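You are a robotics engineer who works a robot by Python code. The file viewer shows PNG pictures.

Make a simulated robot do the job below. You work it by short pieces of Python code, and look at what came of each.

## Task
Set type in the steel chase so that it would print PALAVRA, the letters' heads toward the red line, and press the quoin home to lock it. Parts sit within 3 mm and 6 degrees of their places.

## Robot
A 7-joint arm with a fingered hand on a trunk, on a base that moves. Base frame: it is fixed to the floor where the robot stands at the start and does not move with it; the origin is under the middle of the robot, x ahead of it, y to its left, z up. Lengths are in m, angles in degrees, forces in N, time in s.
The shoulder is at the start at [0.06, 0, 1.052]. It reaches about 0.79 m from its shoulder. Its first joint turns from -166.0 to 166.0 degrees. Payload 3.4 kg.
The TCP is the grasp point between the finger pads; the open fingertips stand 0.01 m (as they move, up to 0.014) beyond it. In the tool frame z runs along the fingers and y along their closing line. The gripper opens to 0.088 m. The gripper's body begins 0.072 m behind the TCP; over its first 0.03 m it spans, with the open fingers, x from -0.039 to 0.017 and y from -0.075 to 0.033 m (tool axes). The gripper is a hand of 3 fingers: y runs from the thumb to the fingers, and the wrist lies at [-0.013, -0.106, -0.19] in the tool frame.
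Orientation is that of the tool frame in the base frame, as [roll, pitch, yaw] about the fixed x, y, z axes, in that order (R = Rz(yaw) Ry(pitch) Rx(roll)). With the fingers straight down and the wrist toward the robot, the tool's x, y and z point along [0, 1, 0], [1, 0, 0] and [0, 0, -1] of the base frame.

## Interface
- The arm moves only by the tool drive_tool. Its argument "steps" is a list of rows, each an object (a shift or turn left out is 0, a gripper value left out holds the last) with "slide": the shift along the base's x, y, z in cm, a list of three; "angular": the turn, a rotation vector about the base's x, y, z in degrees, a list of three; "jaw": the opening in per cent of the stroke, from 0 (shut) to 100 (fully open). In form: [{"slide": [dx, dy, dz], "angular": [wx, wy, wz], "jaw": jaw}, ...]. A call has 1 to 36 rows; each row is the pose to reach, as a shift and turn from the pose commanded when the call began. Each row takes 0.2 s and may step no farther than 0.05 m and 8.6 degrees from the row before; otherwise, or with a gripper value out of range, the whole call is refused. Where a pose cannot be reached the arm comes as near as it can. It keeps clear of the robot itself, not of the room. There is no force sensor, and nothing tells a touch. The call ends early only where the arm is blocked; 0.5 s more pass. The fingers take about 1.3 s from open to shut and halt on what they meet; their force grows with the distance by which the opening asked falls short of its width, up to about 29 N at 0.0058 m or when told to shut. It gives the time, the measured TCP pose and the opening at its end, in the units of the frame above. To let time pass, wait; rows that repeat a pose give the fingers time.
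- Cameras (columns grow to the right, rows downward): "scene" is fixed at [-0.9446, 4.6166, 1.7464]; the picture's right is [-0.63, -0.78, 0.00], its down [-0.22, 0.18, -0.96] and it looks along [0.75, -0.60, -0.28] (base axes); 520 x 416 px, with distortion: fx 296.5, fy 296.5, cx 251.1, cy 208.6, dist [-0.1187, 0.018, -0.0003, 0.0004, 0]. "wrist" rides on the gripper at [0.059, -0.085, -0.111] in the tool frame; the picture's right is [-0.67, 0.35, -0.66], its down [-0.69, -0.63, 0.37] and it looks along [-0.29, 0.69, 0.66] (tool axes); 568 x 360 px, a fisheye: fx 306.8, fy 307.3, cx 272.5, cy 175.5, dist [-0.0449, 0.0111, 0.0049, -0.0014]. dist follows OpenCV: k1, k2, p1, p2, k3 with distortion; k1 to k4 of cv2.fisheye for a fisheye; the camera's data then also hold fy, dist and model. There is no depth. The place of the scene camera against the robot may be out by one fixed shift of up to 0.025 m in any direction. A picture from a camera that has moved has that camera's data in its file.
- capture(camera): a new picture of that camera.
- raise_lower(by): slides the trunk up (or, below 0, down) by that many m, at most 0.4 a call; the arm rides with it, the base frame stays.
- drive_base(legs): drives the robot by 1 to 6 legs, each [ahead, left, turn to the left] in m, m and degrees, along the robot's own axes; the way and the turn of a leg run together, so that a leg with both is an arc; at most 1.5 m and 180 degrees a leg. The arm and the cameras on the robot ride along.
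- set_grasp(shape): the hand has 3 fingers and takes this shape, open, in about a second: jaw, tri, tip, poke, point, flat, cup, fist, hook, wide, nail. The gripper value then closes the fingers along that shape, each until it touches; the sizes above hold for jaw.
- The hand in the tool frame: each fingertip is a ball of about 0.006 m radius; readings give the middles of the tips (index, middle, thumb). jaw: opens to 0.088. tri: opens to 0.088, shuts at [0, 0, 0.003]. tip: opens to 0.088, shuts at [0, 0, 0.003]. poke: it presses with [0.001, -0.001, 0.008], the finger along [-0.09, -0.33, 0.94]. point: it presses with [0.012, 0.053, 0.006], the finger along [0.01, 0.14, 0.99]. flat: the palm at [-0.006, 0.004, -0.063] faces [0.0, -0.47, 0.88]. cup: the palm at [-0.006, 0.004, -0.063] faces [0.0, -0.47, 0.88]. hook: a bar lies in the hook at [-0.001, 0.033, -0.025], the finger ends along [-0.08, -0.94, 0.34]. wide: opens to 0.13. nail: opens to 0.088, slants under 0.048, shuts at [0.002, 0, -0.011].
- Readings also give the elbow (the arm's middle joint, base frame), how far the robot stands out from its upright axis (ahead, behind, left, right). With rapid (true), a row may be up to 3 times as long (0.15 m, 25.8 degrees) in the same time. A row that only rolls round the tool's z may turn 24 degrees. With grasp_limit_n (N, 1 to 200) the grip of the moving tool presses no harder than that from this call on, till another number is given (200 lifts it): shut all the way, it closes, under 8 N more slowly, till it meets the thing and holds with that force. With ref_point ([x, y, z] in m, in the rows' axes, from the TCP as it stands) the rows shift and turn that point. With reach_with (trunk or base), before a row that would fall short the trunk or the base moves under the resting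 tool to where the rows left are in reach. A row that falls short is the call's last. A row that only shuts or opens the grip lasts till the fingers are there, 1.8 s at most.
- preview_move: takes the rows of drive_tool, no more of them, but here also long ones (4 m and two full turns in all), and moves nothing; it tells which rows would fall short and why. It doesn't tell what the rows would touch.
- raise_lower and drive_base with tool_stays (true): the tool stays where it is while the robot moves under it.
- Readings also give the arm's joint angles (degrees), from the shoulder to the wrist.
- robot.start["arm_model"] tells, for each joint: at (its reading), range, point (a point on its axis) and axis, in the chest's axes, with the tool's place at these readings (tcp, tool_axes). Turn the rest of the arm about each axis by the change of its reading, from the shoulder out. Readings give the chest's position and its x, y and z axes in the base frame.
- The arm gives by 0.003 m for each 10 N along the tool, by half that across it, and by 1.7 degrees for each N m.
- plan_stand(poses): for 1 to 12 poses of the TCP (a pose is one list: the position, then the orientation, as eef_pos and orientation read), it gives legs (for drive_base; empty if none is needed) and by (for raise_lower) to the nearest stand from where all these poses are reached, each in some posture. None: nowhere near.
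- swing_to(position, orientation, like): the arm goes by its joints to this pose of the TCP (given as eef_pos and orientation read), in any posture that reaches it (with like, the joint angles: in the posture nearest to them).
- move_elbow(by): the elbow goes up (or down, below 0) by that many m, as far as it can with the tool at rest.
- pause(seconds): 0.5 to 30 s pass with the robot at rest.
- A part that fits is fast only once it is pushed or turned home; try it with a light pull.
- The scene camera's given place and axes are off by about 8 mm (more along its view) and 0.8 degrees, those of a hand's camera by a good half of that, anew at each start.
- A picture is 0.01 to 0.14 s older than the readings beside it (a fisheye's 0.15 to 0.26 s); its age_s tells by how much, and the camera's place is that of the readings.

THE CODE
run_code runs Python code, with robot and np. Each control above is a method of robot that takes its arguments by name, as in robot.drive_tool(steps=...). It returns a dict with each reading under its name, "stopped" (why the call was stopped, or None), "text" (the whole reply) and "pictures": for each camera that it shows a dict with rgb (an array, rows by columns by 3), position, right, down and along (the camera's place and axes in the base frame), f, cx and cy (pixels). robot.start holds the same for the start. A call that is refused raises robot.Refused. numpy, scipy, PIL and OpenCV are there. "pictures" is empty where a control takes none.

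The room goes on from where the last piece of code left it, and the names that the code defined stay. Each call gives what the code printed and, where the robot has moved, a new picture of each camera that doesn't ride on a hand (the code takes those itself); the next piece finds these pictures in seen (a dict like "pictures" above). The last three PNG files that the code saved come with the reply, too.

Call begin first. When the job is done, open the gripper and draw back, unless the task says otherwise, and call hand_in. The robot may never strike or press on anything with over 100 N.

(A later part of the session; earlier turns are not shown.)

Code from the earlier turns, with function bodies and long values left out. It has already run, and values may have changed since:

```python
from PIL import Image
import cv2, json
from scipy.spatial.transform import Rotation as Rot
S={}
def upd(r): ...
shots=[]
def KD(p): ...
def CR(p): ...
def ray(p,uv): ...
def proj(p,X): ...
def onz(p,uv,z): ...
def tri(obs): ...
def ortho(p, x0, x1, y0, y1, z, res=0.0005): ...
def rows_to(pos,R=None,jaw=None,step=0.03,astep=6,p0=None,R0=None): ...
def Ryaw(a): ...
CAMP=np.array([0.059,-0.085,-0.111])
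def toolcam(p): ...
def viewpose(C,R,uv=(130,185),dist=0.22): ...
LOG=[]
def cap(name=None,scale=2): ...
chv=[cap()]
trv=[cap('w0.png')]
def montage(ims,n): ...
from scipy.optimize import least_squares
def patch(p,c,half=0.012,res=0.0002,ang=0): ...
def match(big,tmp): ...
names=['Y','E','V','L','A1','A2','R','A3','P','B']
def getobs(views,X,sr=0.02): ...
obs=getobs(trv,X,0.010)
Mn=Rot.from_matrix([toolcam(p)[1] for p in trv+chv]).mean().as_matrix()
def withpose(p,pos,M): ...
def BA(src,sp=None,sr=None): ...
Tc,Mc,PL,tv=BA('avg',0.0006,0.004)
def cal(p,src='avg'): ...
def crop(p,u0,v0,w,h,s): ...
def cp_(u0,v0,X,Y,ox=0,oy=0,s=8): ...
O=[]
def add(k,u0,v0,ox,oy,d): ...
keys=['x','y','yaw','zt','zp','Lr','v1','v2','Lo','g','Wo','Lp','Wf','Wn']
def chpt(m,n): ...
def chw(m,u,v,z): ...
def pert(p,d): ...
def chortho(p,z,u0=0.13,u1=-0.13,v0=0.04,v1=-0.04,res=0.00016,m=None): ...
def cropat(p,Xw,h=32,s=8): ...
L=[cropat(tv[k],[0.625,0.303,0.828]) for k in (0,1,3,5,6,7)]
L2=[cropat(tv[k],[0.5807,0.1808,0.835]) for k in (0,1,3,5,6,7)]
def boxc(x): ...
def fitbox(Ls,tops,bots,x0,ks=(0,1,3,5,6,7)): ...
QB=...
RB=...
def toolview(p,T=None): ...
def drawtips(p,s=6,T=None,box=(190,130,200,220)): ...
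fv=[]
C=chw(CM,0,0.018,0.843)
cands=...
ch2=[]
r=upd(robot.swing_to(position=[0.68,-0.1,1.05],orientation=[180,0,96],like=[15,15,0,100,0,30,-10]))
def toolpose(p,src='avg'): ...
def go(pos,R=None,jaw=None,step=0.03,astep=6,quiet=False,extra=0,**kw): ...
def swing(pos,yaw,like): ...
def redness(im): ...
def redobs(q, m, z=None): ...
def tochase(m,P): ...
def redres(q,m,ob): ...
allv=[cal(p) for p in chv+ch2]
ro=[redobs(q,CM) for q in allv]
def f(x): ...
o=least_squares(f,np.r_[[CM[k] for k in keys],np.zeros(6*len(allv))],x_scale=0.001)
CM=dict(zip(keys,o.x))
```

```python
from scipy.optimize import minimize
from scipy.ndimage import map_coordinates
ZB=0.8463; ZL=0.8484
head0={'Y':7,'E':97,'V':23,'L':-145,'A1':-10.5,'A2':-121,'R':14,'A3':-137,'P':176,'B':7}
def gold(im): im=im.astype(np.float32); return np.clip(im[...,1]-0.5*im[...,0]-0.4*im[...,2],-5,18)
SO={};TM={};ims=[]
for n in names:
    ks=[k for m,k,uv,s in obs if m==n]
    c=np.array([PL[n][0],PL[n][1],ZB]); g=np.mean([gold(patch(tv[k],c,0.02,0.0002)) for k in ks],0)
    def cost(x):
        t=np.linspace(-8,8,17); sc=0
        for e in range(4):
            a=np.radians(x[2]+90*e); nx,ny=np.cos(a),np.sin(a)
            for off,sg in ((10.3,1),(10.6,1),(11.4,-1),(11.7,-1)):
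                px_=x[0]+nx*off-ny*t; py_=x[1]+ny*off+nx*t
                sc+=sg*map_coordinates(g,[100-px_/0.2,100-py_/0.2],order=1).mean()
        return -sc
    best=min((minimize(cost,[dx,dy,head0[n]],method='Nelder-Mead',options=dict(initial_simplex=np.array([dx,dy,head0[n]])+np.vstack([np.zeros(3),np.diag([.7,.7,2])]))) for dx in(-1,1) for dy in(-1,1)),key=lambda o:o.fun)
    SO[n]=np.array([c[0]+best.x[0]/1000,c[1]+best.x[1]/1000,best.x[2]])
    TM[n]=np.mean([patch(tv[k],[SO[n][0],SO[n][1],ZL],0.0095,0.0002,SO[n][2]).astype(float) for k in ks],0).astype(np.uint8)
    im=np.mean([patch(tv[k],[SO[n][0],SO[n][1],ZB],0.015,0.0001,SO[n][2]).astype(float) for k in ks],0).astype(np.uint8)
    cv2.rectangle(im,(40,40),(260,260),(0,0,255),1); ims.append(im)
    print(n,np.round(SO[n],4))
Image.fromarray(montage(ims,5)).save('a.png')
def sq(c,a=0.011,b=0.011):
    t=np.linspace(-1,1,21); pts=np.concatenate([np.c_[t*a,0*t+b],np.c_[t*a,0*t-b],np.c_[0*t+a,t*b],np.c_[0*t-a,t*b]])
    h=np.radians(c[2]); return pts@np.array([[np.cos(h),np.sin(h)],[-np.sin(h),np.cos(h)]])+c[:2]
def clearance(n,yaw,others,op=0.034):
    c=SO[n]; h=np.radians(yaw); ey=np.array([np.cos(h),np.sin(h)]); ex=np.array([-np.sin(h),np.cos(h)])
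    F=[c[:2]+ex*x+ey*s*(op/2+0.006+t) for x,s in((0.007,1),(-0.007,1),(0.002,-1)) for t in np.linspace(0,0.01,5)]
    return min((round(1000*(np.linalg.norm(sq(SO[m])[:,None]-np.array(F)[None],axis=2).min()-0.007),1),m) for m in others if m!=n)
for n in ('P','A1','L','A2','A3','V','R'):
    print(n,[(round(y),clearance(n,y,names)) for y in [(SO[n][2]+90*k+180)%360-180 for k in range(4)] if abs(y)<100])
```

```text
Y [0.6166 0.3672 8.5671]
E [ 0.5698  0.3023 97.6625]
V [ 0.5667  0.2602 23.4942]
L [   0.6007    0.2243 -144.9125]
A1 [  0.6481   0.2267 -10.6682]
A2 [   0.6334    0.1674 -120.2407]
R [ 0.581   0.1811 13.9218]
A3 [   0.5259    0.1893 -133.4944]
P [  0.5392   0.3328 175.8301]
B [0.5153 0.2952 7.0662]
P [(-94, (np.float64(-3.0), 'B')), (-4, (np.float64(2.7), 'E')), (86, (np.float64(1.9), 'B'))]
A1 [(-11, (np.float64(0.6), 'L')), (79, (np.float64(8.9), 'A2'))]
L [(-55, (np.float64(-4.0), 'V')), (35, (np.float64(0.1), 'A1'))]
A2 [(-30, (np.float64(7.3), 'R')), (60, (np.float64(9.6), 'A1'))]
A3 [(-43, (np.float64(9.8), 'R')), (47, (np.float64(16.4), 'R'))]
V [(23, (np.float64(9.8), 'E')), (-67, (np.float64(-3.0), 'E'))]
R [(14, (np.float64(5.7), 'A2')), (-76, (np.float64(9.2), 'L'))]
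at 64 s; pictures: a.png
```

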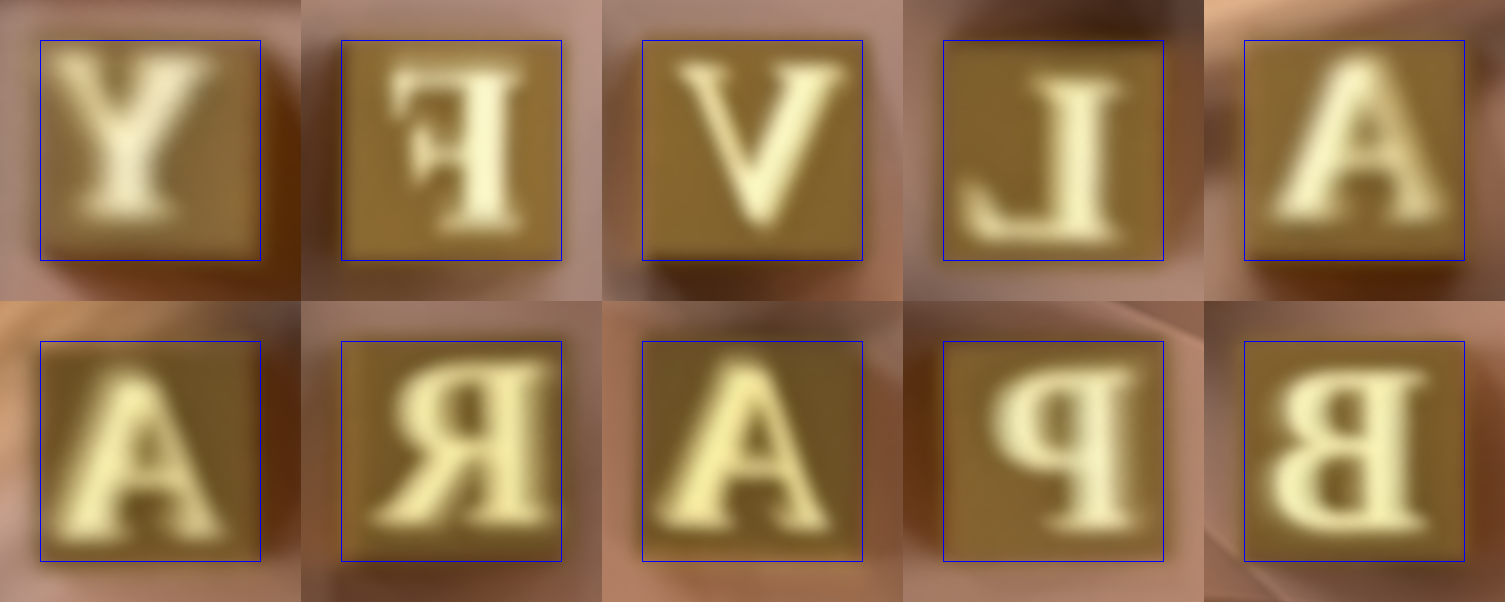

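```python
ims=[];SO2={}
for n in names:
    ks=[k for m,k,uv,s in obs if m==n]
    im=np.mean([patch(tv[k],[SO[n][0],SO[n][1],ZL],0.012,0.0001,SO[n][2]).astype(float) for k in ks],0)
    g=im[...,1]; msk=((g>175)&(gold(im)>15)).astype(np.uint8); ii,jj=np.nonzero(msk)
    du=-( (ii.min()+ii.max())/2-120)*0.0001; dv=-((jj.min()+jj.max())/2-120)*0.0001
    h=np.radians(SO[n][2]); SO2[n]=SO[n]+[np.cos(h)*du-np.sin(h)*dv,np.sin(h)*du+np.cos(h)*dv,0]
    k=min(ks,key=lambda k:np.linalg.norm(tv[k]['position'][:2]-SO[n][:2]))
    print(n,np.round((SO2[n]-SO[n])*1000,1),ii.max()-ii.min(),jj.max()-jj.min(),np.round(tv[k]['position'][:2]-SO[n][:2],3))
    im=patch(tv[k],[SO2[n][0],SO2[n][1],ZB],0.015,0.0001,SO[n][2]); cv2.rectangle(im,(40,40),(260,260),(0,0,255),1); ims.append(im)
Image.fromarray(montage(ims,5)).save('a.png')
```

```text
Y [0.2 0.4 0. ] 156 135 [-0.131 -0.132]
E [-0.2  0.   0. ] 157 121 [-0.049  0.008]
V [ 0.5 -0.2  0. ] 154 150 [-0.046  0.05 ]
L [ 0.8 -0.1  0. ] 156 136 [-0.003 -0.078]
A1 [ 0. -0.  0.] 155 150 [-0.05 -0.08]
A2 [0.6 0.6 0. ] 156 148 [-0.035 -0.021]
R [ 0.5 -0.1  0. ] 155 148 [ 0.017 -0.035]
A3 [ 0.2 -0.1  0. ] 157 151 [-0.011  0.002]
P [-0.1  0.2  0. ] 156 127 [-0.014  0.008]
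B [0.1 0.7 0. ] 155 140 [-0.012 -0.006]
at 64 s; pictures: a.png
```

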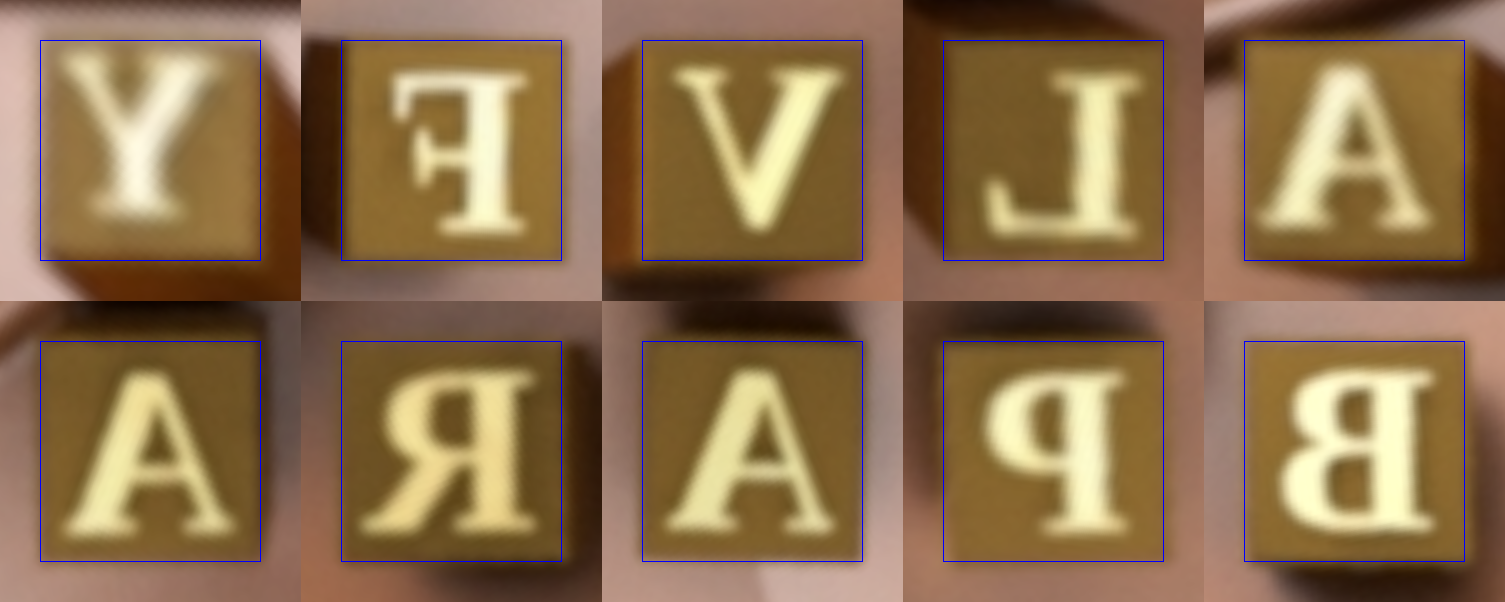

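```python
SO=SO2
for n in names:
    ks=[k for m,k,uv,s in obs if m==n]
    TM[n]=np.mean([patch(tv[k],[SO[n][0],SO[n][1],ZL],0.0092,0.0002,SO[n][2]).astype(float) for k in ks],0).astype(np.uint8)
def feat(im): return im[...,1].astype(np.float32)
def ncc(a,b,w=None):
    if w is None: w=np.ones(a.shape)
    a=a-(a*w).sum()/w.sum(); b=b-(b*w).sum()/w.sum(); return (a*b*w).sum()/np.sqrt((a*a*w).sum()*(b*b*w).sum()+1e-9)
def locate(q,n,c,z,sr=0.006,freez=False,w=None):
    best=None
    for da in (-8,-4,0,4,8):
        dx,dy,s=match(patch(q,[c[0],c[1],z],0.0092+sr,0.0002,c[2]+da),TM[n])
        if best is None or s>best[0]:
            h=np.radians(c[2]+da); best=(s,c[0]+0.0002*(np.cos(h)*dx-np.sin(h)*dy),c[1]+0.0002*(np.sin(h)*dx+np.cos(h)*dy),c[2]+da)
    T=feat(TM[n]); cam=q['position']
    def P(x):
        X=np.array([best[1]+x[0]/1000,best[2]+x[1]/1000,z])
        if freez: X=X+(X-cam)*(x[3]/1000)/(z-cam[2])
        return X
    k=4 if freez else 3
    f=lambda x:-ncc(feat(patch(q,P(x),0.0092,0.0002,best[3]+x[2])),T,w)
    o=minimize(f,np.zeros(k),method='Nelder-Mead',options=dict(initial_simplex=np.vstack([np.zeros(k),np.diag([.3,.3,1.5,2][:k])]),xatol=0.01,fatol=1e-5))
    X=P(o.x); return np.array([X[0],X[1],best[3]+o.x[2]]),X[2],-o.fun
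def cmdview(p): return withpose(p,p['cp']+p['cR']@Tc,p['cR']@Mc)
def zoom(p,box=(170,130,200,170),s=5): return crop(p,*box,s)
def drawbox(im,q,x,box,s,col=(0,0,255)):
    Cn=boxc(x)
    for a,b in [(0,1),(1,2),(2,3),(3,0),(4,5),(5,6),(6,7),(7,4),(0,4),(1,5),(2,6),(3,7)]:
        pts=proj(q,np.linspace(Cn[a],Cn[b],6)); cv2.polylines(im,[np.round((pts-box[:2]+.5)*s-.5).astype(np.int32)],False,col,1)
    return im
def tcp_for(c,yaw,z): return np.array([c[0],c[1],z])+Ryaw(yaw)@np.array([0.0015,0,0])
def wrap(a): return (a+180)%360-180
def hover(n,c,yaw,z,zl=ZL):
    go(tcp_for(c,yaw,z),Ryaw(yaw),extra=2,step=0.015)
    p=cap(); c2,_,s=locate(cmdview(p),n,c,zl); c3,z3,s3=locate(cmdview(p),n,c2,zl,freez=True)
    print('  seen',n,np.round(c2,4),'d',np.round((c2-c)*[1000,1000,1],1),'ncc',round(s,3),'free z',round(z3,4),round(s3,3))
    return c2,p
go([0.72,-0.1,0.97],Ryaw(6),quiet=True)
swing(tcp_for(SO['P'],-4,0.95),-4,[-25,20,0,110,-40,40,70])
go(S['cp'],jaw=39,quiet=True)
c,p=hover('P',SO['P'],-4.2,0.872)
Image.fromarray(p['rgb']).resize((1136,720),Image.BICUBIC).save('w.png')
```

```text
swung [0.5391, 0.3338, 0.9491] [180.0, 0.1, 85.8] [-46.2, 13.1, 5.3, 113.7, -49.9, 45.7, 95.1] None
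at [0.5386, 0.3347, 0.8711] err [-0.7  0.2 -0.9] [-0.1  0.  -0. ] grip 0.0359 q [-49, 24, 2, 116, -62, 38, 111]
  seen P [  0.5424   0.3294 178.5449] d [ 3.2 -3.6  2.7] ncc 0.919 free z 0.8459 0.921
at 73 s; pictures: scene, w.png
```

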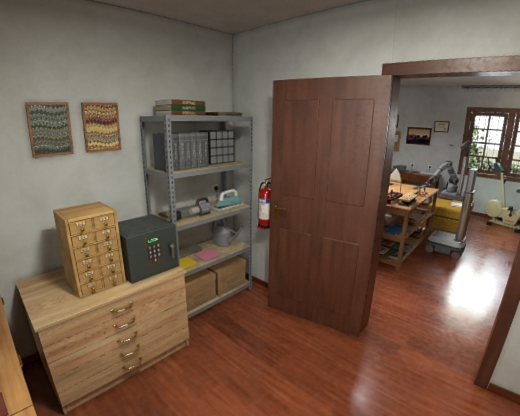

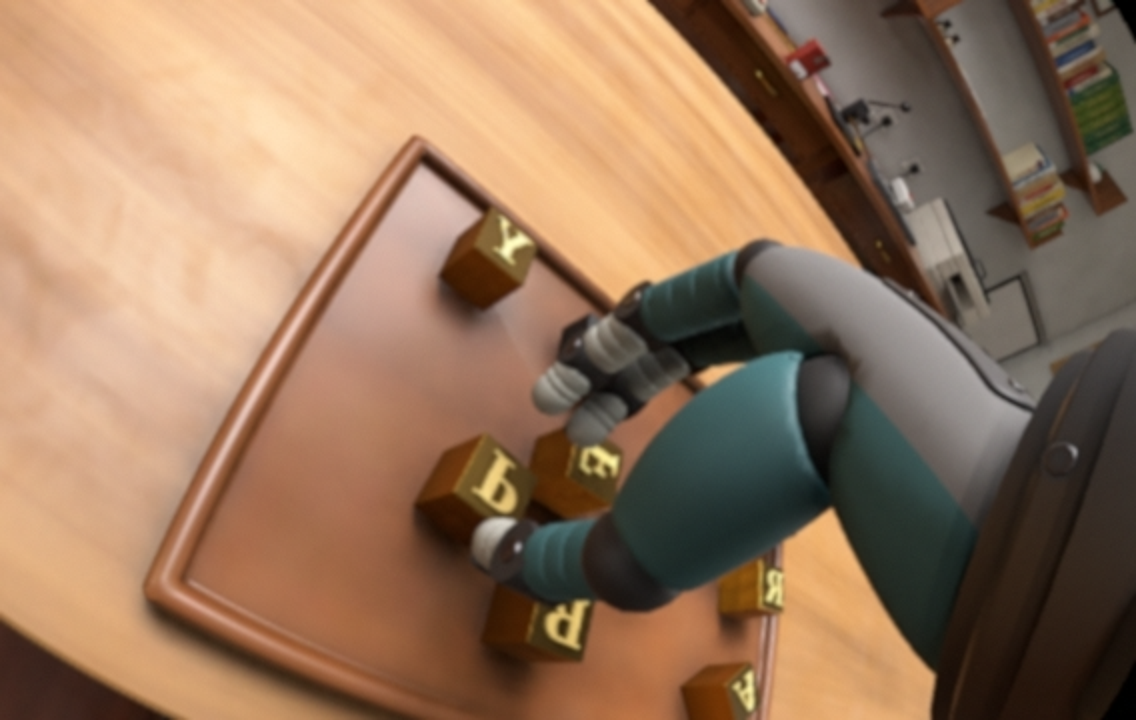

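```python
trv2=[p]
go([0.54,0.30,0.93],Ryaw(-4),jaw=100,quiet=True)
def Rt(yaw,rv): return Rot.from_rotvec(rv,degrees=True).as_matrix()@Ryaw(yaw)
for R_,uv,d in [(Ryaw(-10),(130,185),0.38),(Rt(-10,[0,25,0]),(200,130),0.27),(Rt(0,[20,30,0]),(200,120),0.25),(Rt(0,[-20,-10,0]),(130,185),0.24),(Ryaw(0),(200,90),0.21)]:
    P=viewpose([0.585,0.26,0.848],R_,uv,d); print(np.round(P,3))
    print(robot.preview_move(steps=rows_to(P,R_,p0=S['cp'],R0=S['cR']))['text'])
```

```text
[0.494 0.205 1.078]
every row is in reach
fingertips at the last pose, as now bent (base frame): [[0.543, 0.201, 1.076], [0.542, 0.187, 1.075], [0.444, 0.214, 1.077]]
[0.528 0.221 0.971]
every row is in reach
fingertips at the last pose, as now bent (base frame): [[0.572, 0.217, 0.949], [0.57, 0.203, 0.948], [0.482, 0.23, 0.991]]
[0.539 0.171 0.925]
every row is in reach
fingertips at the last pose, as now bent (base frame): [[0.581, 0.18, 0.901], [0.58, 0.168, 0.895], [0.494, 0.166, 0.949]]
[0.547 0.232 0.964]
every row is in reach
fingertips at the last pose, as now bent (base frame): [[0.596, 0.237, 0.969], [0.597, 0.224, 0.973], [0.497, 0.23, 0.955]]
[0.518 0.182 0.878]
would fall short: row 5 (row 5: joint 4 at its end (1 is at the shoulder); short by 0.01 m and 0.0 degrees; the last pose is in reach with the trunk moved by -0.05 m; with reach_with the robot looks for a place from which the rows are in reach)
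fingertips at the last pose, as now bent (base frame): [[0.567, 0.187, 0.876], [0.568, 0.173, 0.875], [0.467, 0.182, 0.877]]
at 74 s; pictures: scene
```

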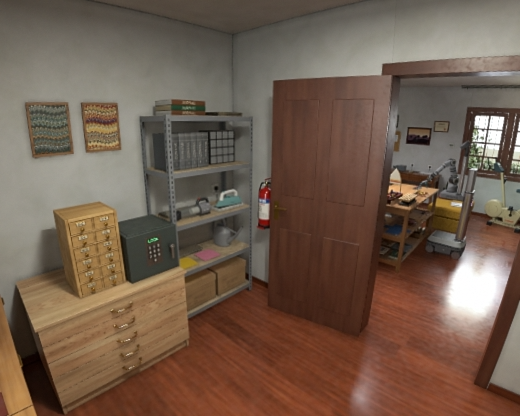

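```python
for R_,uv,d in [(Ryaw(-10),(130,185),0.38),(Rt(-10,[0,25,0]),(200,130),0.27),(Rt(0,[20,30,0]),(200,120),0.26),(Rt(0,[-20,-10,0]),(130,185),0.24)]:
    go(viewpose([0.585,0.26,0.848],R_,uv,d),R_,extra=2); trv2.append(cap())
obs2=[]
for k,p in enumerate(trv+trv2):
    q=cal(p) if k>=8 else tv[k]
    for n in names:
        uv=proj(q,[SO[n][0],SO[n][1],ZL])[0]
        if not(20<uv[0]<420 and 18<uv[1]<342): continue
        c,z,s=locate(q,n,SO[n],ZL,sr=0.009 if k>=8 else 0.001)
        if s>0.88: obs2.append((n,k,proj(q,[c[0],c[1],ZL])[0],s))
print([sum(o[1]==k for o in obs2) for k in range(13)])
trv=trv+trv2; obs=obs2; X={n:np.array([SO[n][0],SO[n][1],ZL]) for n in names}
outBA=BA('avg',0.0006,0.004)
```

```text
at [0.4953, 0.2054, 1.0801] err [1.4 0.6 2.2] [-0.1  0.  -0. ] grip 0.0877 q [-43, -23, 1, 126, -36, 62, 73]
at [0.5285, 0.2217, 0.9708] err [ 0.3  0.9 -0.3] [-0.1 -0.2  0.1] grip 0.0877 q [-40, 4, -10, 115, -13, 56, 52]
at [0.5362, 0.1686, 0.9354] err [-0.2  0.9  0.9] [-0.1 -0.   0.2] grip 0.0877 q [-25, 3, -20, 128, 27, 42, -2]
at [0.5479, 0.2309, 0.9644] err [ 0.7 -0.8  0.1] [-0.   0.1  0.1] grip 0.0877 q [-41, 5, 8, 127, -66, 55, 93]
[9, 8, 9, 9, 8, 10, 10, 9, 3, 10, 9, 9, 10]
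avg rms px 0.057 dt [ 4.13 -0.96  0.63] drot [ 0.07 -0.59  0.09] z 0.8516 sd [0.44 0.44 0.86 1.32 1.3  3.01 0.83]
[[-0.77 -0.01 -0.51 -0.09 -0.02  0.04]
 [ 0.15 -0.55 -0.11 -0.12  0.07  0.45]
 [ 0.31  0.17 -0.57 -0.03  0.07  0.48]
 [-0.17  0.21 -0.16 -0.09  0.14 -0.06]
 [-0.26 -0.03  1.01 -0.18  0.08 -0.4 ]
 [ 0.1   0.28 -0.05  0.06  0.18 -0.11]
 [-0.57  0.34 -0.13  0.06  0.09 -0.34]
 [ 0.27 -0.18  0.18 -0.08  0.18 -0.62]
 [-0.24 -0.28 -0.53  0.06 -0.12  0.29]
 [-0.2   0.33  0.45  0.04 -0.06  0.16]
 [ 0.49  0.37  0.01 -0.12 -0.    0.14]
 [ 0.33  0.01  0.26 -0.07 -0.04  0.03]
 [ 0.56 -0.67  0.15  0.15  0.17 -0.03]]
at 83 s; pictures: scene
```

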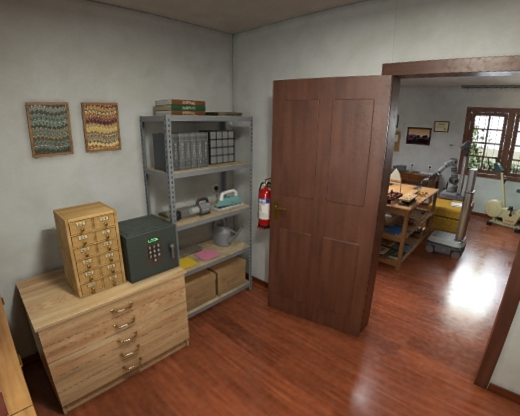

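```python
Tc,Mc,PL,tv=outBA; T0=Tc.copy(); M0=Mc.copy()
ZL=PL['P'][2]
for n in names:
    SO[n]=np.array([PL[n][0],PL[n][1],SO[n][2]])
    ks=[k for m,k,uv,s in obs if m==n and k<8]
    TM[n]=np.mean([patch(tv[k],[SO[n][0],SO[n][1],ZL],0.0092,0.0002,SO[n][2]).astype(float) for k in ks],0).astype(np.uint8)
    print(n,np.round(SO[n],4))
QB=fitbox(L,[[(211,22),(413,203),(290,337),(83,150)],[(620,55),(918,131),(875,342),(568,268)],[(1297,60),(1490,222),(1093,347)],[(118,555),(410,765),(228,822)],[(718,527),(886,573),(886,802),(706,768)],[(1466,615),(1380,828),(1201,715)]],
 [[(54,230),(250,403)],[(552,358),(843,425)],[(1103,395)],[(70,645),(345,832)],[(828,855),(665,600)],[(1310,880),(1145,765)]],QB)
RB=fitbox(L2,[[(265,76),(456,200),(373,393),(173,275)],[(725,100),(925,115),(950,343),(742,345)],[(1450,205),(1370,352),(1203,218),(1305,85)],[(340,574),(488,805),(290,955),(127,710)],[(675,620),(913,635),(927,887),(682,890)],[(1240,560),(1468,712),(1352,958),(1116,815)]],
 [[(177,128),(94,303),(265,412)],[(620,165),(642,380)],[(1120,303),(1278,420)],[(70,735)],[],[]],RB)
allv=[cal(p) for p in chv+ch2]
def f(x):
    m=dict(zip(keys,x)); D=x[14:].reshape(-1,6); vs=[pert(p,d) for p,d in zip(allv,D)]
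    return np.concatenate([(proj(vs[k],chpt(m,n))[0]-uv)/0.4 for k,n,uv in O]+[redres(q,m,o) for q,o in zip(vs,ro)]+[(D/np.array([.0006]*3+[.002,.002,.006])).ravel()])
o=least_squares(f,np.r_[[CM[k] for k in keys],np.zeros(6*len(allv))],x_scale=0.001)
CM=dict(zip(keys,o.x)); print({k:round(float(v),4) for k,v in CM.items()},np.degrees(CM['yaw']),np.sqrt(np.mean(o.fun**2)))
print(np.round(o.x[14:].reshape(-1,6)*np.array([1000]*3+[57.3]*3),2))
Image.fromarray(montage([drawtips(p,4) for p in fv[:2]],2)).save('a.png')
Image.fromarray(crop(trv[8],190,90,160,250,5)).save('b.png')
```

```text
Y [0.6172 0.3654 8.5671]
E [ 0.5703  0.3016 97.6625]
V [ 0.5677  0.2601 23.4942]
L [   0.6011    0.2248 -144.9125]
A1 [  0.6469   0.227  -10.6682]
A2 [   0.6326    0.1694 -120.2407]
R [ 0.5812  0.1825 13.9218]
A3 [   0.527     0.1908 -133.4944]
P [  0.5406   0.3319 175.8301]
B [0.517  0.2956 7.0662]
[0.62   0.3059 0.2226 0.8466 0.8315 0.0216 0.0294] 12.756836899264458 0.35774562762656825
[0.5812 0.1823 0.2433 0.8495 0.8287 0.0217 0.022 ] 13.941103557696943 0.5423849798374675
{'x': 0.7709, 'y': -0.1221, 'yaw': 0.1205, 'zt': 0.8443, 'zp': 0.8333, 'Lr': 0.093, 'v1': 0.0142, 'v2': 0.0205, 'Lo': 0.1059, 'g': 0.0114, 'Wo': 0.0227, 'Lp': 0.1189, 'Wf': 0.0442, 'Wn': 0.0435} 6.904171710496706 0.5968806758405069
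[[-0.22 -0.29 -0.55 -0.05 -0.03  0.2 ]
 [-0.34 -0.8  -0.86 -0.04 -0.    0.2 ]
 [-0.16  0.36  0.07  0.06  0.01  0.05]
 [ 0.67  0.47 -0.49  0.03  0.03  0.48]
 [ 0.58  0.75  0.52  0.03 -0.08  0.7 ]
 [ 0.88 -0.34  0.92 -0.04 -0.11  0.1 ]
 [-0.47  0.3   0.21  0.09  0.01 -0.26]
 [-0.25 -0.5   0.13 -0.02  0.   -0.23]
 [-0.18  0.55 -0.44  0.08  0.07  0.39]
 [-0.22  0.17  0.06  0.03  0.03  0.07]
 [-0.29 -0.67  0.43  0.01  0.01  0.05]]
at 83 s; pictures: a.png, b.png
```

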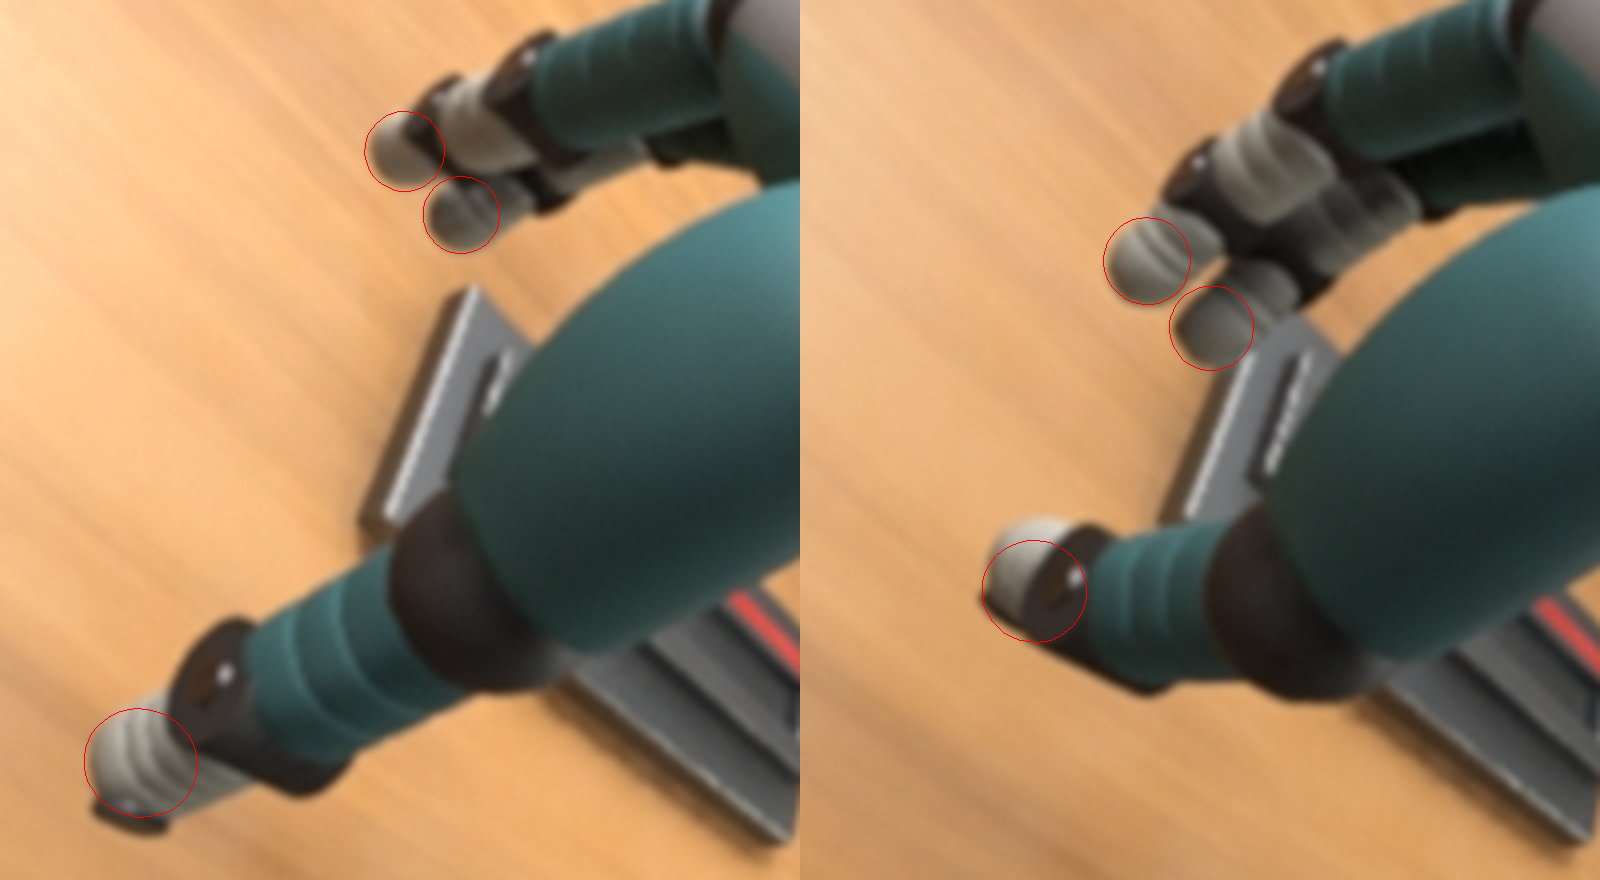

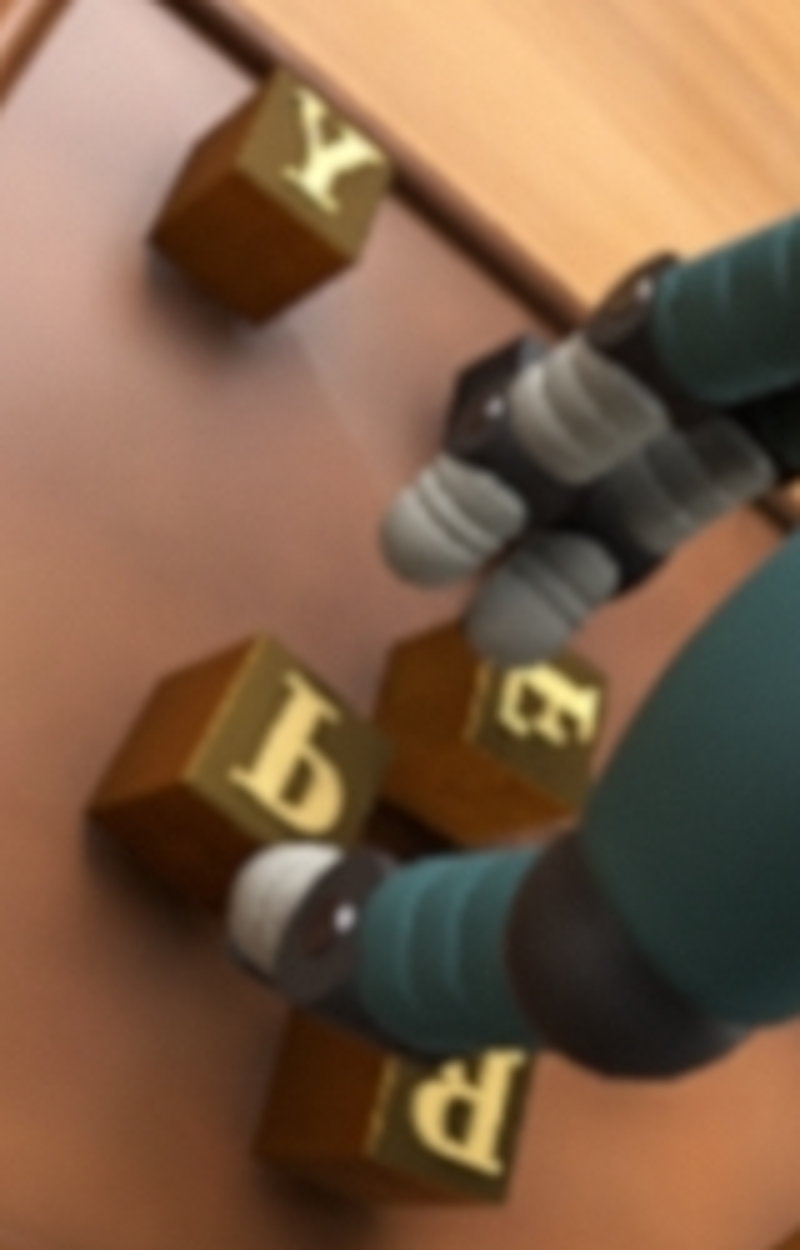

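```python
q=tv[8]
def fit1(q,top,bot,x0,fix):
    def f(x):
        C=boxc(x); r=[]
        for t,pts in ((0,top),(1,bot)):
            for uv in pts:
                d=proj(q,C[4*t:4*t+4])-uv; r.append(d[np.argmin((d**2).sum(1))])
        return np.r_[np.ravel(r),[(x[i]-x0[i])/s for i,s in fix.items()]]
    o=least_squares(f,x0,x_scale=[.001,.001,.05,.001,.001,.001,.001]); print(np.round(o.x,4),np.degrees(o.x[2]),np.sqrt(np.mean(o.fun**2))); return o.x
g=lambda L_:[cp_(190,90,a,b,s=5) for a,b in L_]
fit1(q,g([(262,632),(187,782),(393,760)]),g([(88,812),(158,680)]),[*SO['P'][:2],np.radians(SO['P'][2]),0.8495,0.828,0.0217,0.0217],{0:.0003,1:.0003})
fit1(q,g([(278,68),(238,160),(355,262),(395,165)]),g([(148,238),(255,325)]),[*SO['Y'][:2],np.radians(SO['Y'][2]),0.8495,0.828,0.0217,0.0217],{0:.0003,1:.0003})
go(tcp_for(SO['P'],-4.2,0.93),Ryaw(-4.2),jaw=38,quiet=True)
c,p=hover('P',SO['P'],-4.2,0.869,ZL)
Image.fromarray(zoom(p)).save('w.png')
```

```text
[0.5404 0.3317 3.0994 0.8497 0.8286 0.0206 0.0222] 177.5838551821461 0.5889203648600514
[0.6172 0.3655 0.1082 0.8499 0.8278 0.0206 0.0214] 6.197276406751137 0.4363130353816339
at [0.5397, 0.3336, 0.8694] err [-1.   0.2  0.4] [-0.2  0.  -0.2] grip 0.0324 q [-47, 24, 5, 116, -63, 39, 112]
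  seen P [  0.5392   0.3329 177.8135] d [-1.3  1.   2. ] ncc 0.876 free z 0.8484 0.878
at 86 s; pictures: scene, w.png
```

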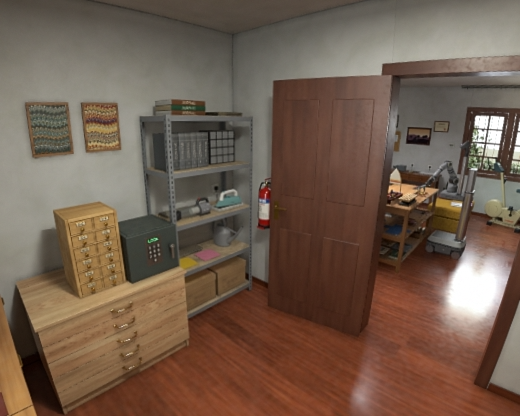

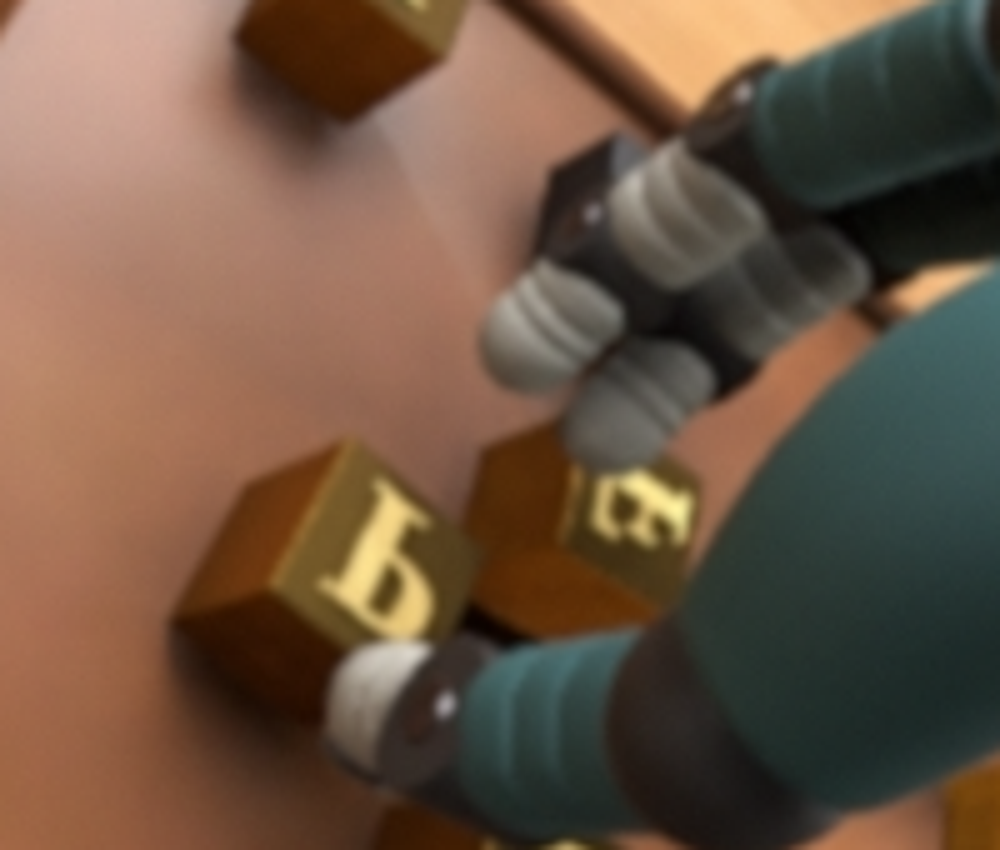

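```python
ZG=0.8477
cP=np.array([0.540,0.3323,176.0])
c,p=hover('P',cP,-4.0,ZG,ZL)
Image.fromarray(zoom(p)).save('w.png')
print(S['r']['fingertips'])
```

```text
at [0.54, 0.3347, 0.8485] err [-0.1  0.9  0.8] [-0.3 -0.1  0.1] grip 0.0324 q [-48, 27, 3, 116, -67, 37, 116]
  seen P [  0.5385   0.333  176.1589] d [-1.5  0.7  0.2] ncc 0.975 free z 0.8488 0.979
[[0.0048, 0.0221, 0.0025], [-0.0093, 0.0218, 0.0033], [0.0, -0.0227, 0.0028]]
at 87 s; pictures: scene, w.png
```

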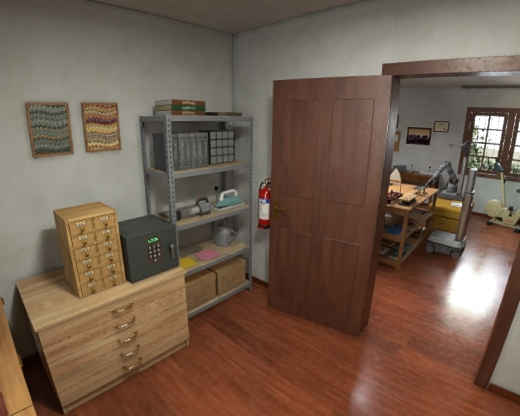

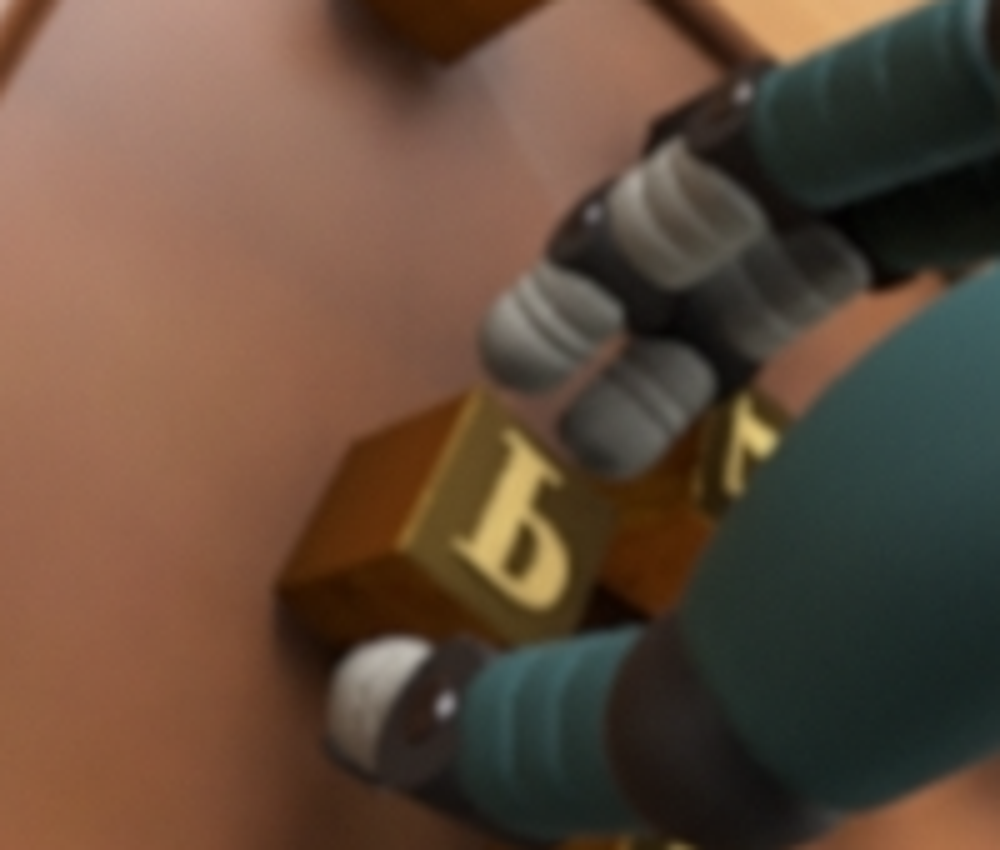

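```python
def held(n,p,rel,w=None,z0=None):
    # sort pose relative to the commanded tool pose
    q=cmdview(p); yaw=np.degrees(np.arctan2(p['cR'][1,1],p['cR'][0,1]))
    c0=p['cp']+p['cR']@np.array([-0.0015,0,-0.004 if z0 is None else z0])
    c,z,s=locate(q,n,[c0[0],c0[1],yaw+rel],c0[2],freez=z0 is None)
    t=p['cR'].T@(np.array([c[0],c[1],z])-p['cp'])
    print('  held',n,'tool mm',np.round(t*1000,1),'rel',round(wrap(c[2]-yaw),1),'ncc',round(s,3)); return t,wrap(c[2]-yaw)
go(S['cp']+[-0.0004,0,-0.0012],extra=1)
pa=cap(); held('P',pa,180)
go(S['cp'],jaw=0,extra=2,grasp_limit_n=14); print(S['r']['fingertips'])
pb=cap(); held('P',pb,180)
go(S['cp']+[0,0,0.03],step=0.008,extra=1); print(S['r']['fingertips'])
pc=cap(); held('P',pc,180)
Image.fromarray(montage([zoom(p,(200,150,150,150),4) for p in (pa,pb,pc)],3)).save('w.png')
```

```text
at [0.5407, 0.3344, 0.8458] err [ 1.   0.6 -0.7] [-0.3 -0.1  0.1] grip 0.0324 q [-48, 28, 3, 116, -67, 36, 117]
  held P tool mm [-2.8  1.2 -3.7] rel -179.7 ncc 0.978
at [0.5406, 0.3344, 0.8455] err [ 0.9  0.6 -1. ] [-0.3 -0.1  0.1] grip 0.0183 q [-48, 28, 3, 116, -67, 36, 117]
[[0.0047, 0.0151, 0.0026], [-0.0087, 0.015, 0.0036], [0.0002, -0.0133, 0.0025]]
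  held P tool mm [-2.  -0.3 -5.7] rel -179.9 ncc 0.94
at [0.54, 0.3339, 0.8761] err [ 0.3  0.1 -0.4] [-0.3 -0.1  0.1] grip 0.0178 q [-46, 23, 5, 116, -62, 39, 110]
[[0.0037, 0.0151, 0.0036], [-0.0104, 0.0149, 0.0035], [0.0002, -0.0133, 0.0025]]
  held P tool mm [-3.2  1.9 -4.4] rel 178.1 ncc 0.931
at 90 s; pictures: scene, w.png
```

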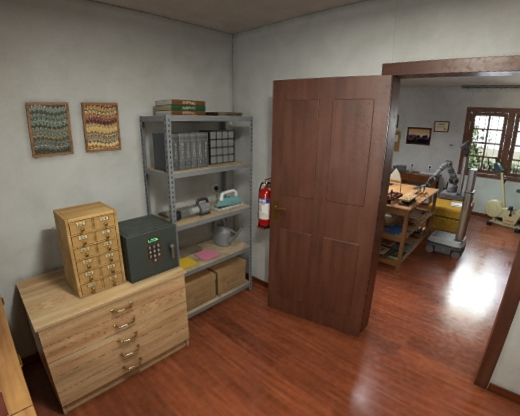

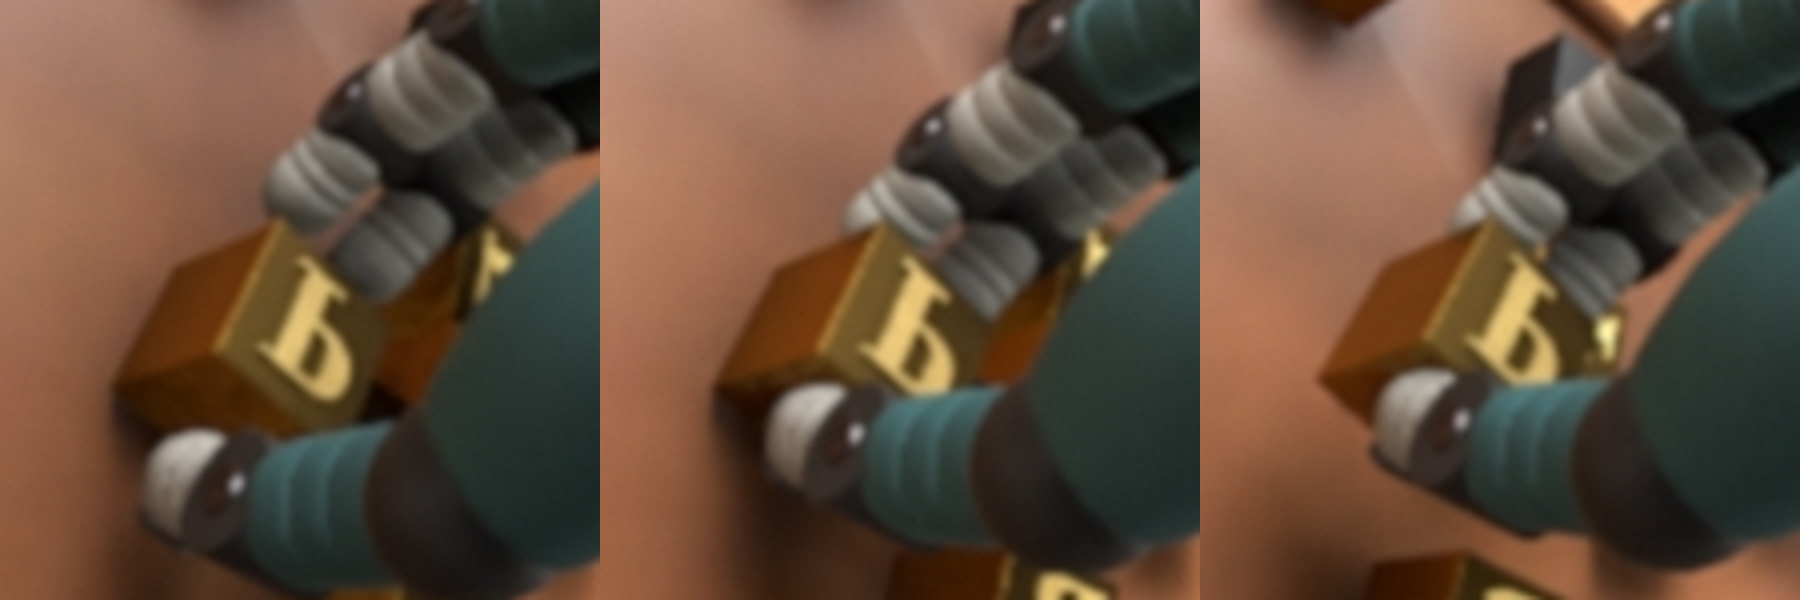

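```python
def hp(im):
    g=im[...,1].astype(np.float32); return cv2.GaussianBlur(g,(0,0),1.5)-cv2.GaussianBlur(g,(0,0),8)
for (a,b,reg) in [(0,3,(0.70,0.78,0.17,0.27)),(1,3,(0.70,0.78,0.15,0.25)),(0,7,(0.70,0.76,0.25,0.35)),(5,2,(0.70,0.78,0.2,0.3)),(0,6,(0.70,0.76,0.25,0.35))]:
    zs=np.arange(0.81,0.835,0.0005); sc=[ncc(hp(ortho(tv[a],*reg,z))[20:-20,20:-20],hp(ortho(tv[b],*reg,z))[20:-20,20:-20]) for z in zs]
    print(a,b,round(zs[np.argmax(sc)],4),round(max(sc),2))
go(S['cp']+[0,0,0.03],quiet=True)
def chain(poses):
    rows=[];p0=S['cp'];R0=S['cR'];P0=S['cp'];RR0=S['cR']
    for P,y in poses:
        rows.append({'slide':list(map(float,(np.array(P)-P0)*100)),'angular':list(map(float,Rot.from_matrix(Ryaw(y)@RR0.T).as_rotvec(degrees=True)))})
    return robot.preview_move(steps=rows)['text'].split('fingertips')[0].strip()[:300]
for spot in ([0.62,0.05],[0.66,0.06],[0.58,0.05]):
    for y in (-88,91):
        print(spot,y,chain([(spot+[0.9],0),(spot+[0.9],y),(spot+[0.84],y)]))
```

```text
0 3 0.8215 0.8
1 3 0.8215 0.88
0 7 0.8205 0.19
5 2 0.818 0.58
0 6 0.82 0.88
[0.62, 0.05] -88 every row is in reach
[0.62, 0.05] 91 every row is in reach
[0.66, 0.06] -88 every row is in reach
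[0.66, 0.06] 91 every row is in reach
[0.58, 0.05] -88 every row is in reach
[0.58, 0.05] 91 every row is in reach
at 91 s; pictures: scene
```

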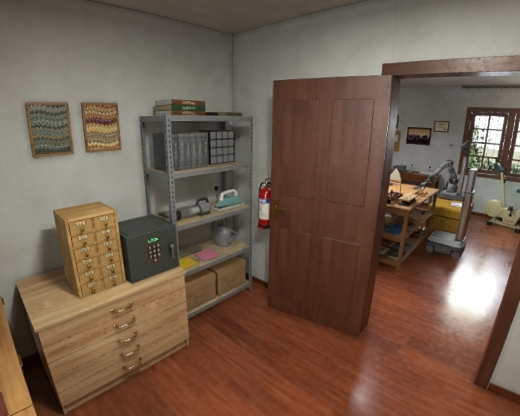

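```python
ZTAB=0.8215; DZ=ZTAB-0.828
SP=np.array([0.62,0.04])
go([0.62,0.04,0.905],Ryaw(-30))
go(tcp_for(SP,-86,0.88),Ryaw(-86))
go(tcp_for(SP,-86,0.846),step=0.012,extra=1); pa=cap(); held('P',pa,180)
go(tcp_for(SP,-86,0.8465+DZ),step=0.003,extra=2); pb=cap(); held('P',pb,180)
go(S['cp'],jaw=42,extra=3); pc=cap(); held('P',pc,180)
go(S['cp']+[0,0,0.04],step=0.01,extra=1); pd=cap('a.png')
Image.fromarray(montage([zoom(p,(200,150,150,150),4) for p in (pa,pb,pc)],3)).save('w.png')
```

```text
at [0.6187, 0.0386, 0.9036] err [-1.3 -1.4 -1.4] [-0.1 -0.   0.2] grip 0.0176 q [-20, 6, -15, 133, -63, 24, 96]
at [0.621, 0.0403, 0.8797] err [-0.5  0.2 -0.3] [-0.1 -0.1  0.1] grip 0.0176 q [-24, 26, -13, 110, -36, 59, 126]
at [0.6215, 0.0398, 0.8451] err [ 0.  -0.3 -0.9] [-0.1 -0.1  0.1] grip 0.0176 q [-24, 32, -14, 111, -36, 54, 130]
  held P tool mm [-3.8  2.2 -4. ] rel -179.9 ncc 0.942
at [0.622, 0.0395, 0.8395] err [ 0.5 -0.6 -0.5] [-0.1 -0.1  0.1] grip 0.0176 q [-24, 33, -14, 110, -36, 54, 130]
  held P tool mm [-3.6  1.9 -4.3] rel -179.9 ncc 0.937
at [0.6229, 0.0396, 0.8405] err [ 1.4 -0.5  0.5] [-0.1 -0.1  0.1] grip 0.0359 q [-24, 33, -14, 110, -36, 54, 130]
  held P tool mm [-1.6 -0.6 -7.3] rel 179.0 ncc 0.985
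at [0.6218, 0.0403, 0.8813] err [0.3 0.2 1.3] [-0.1 -0.1  0.1] grip 0.0359 q [-24, 26, -14, 111, -36, 59, 126]
at 102 s; pictures: scene, a.png, w.png
```

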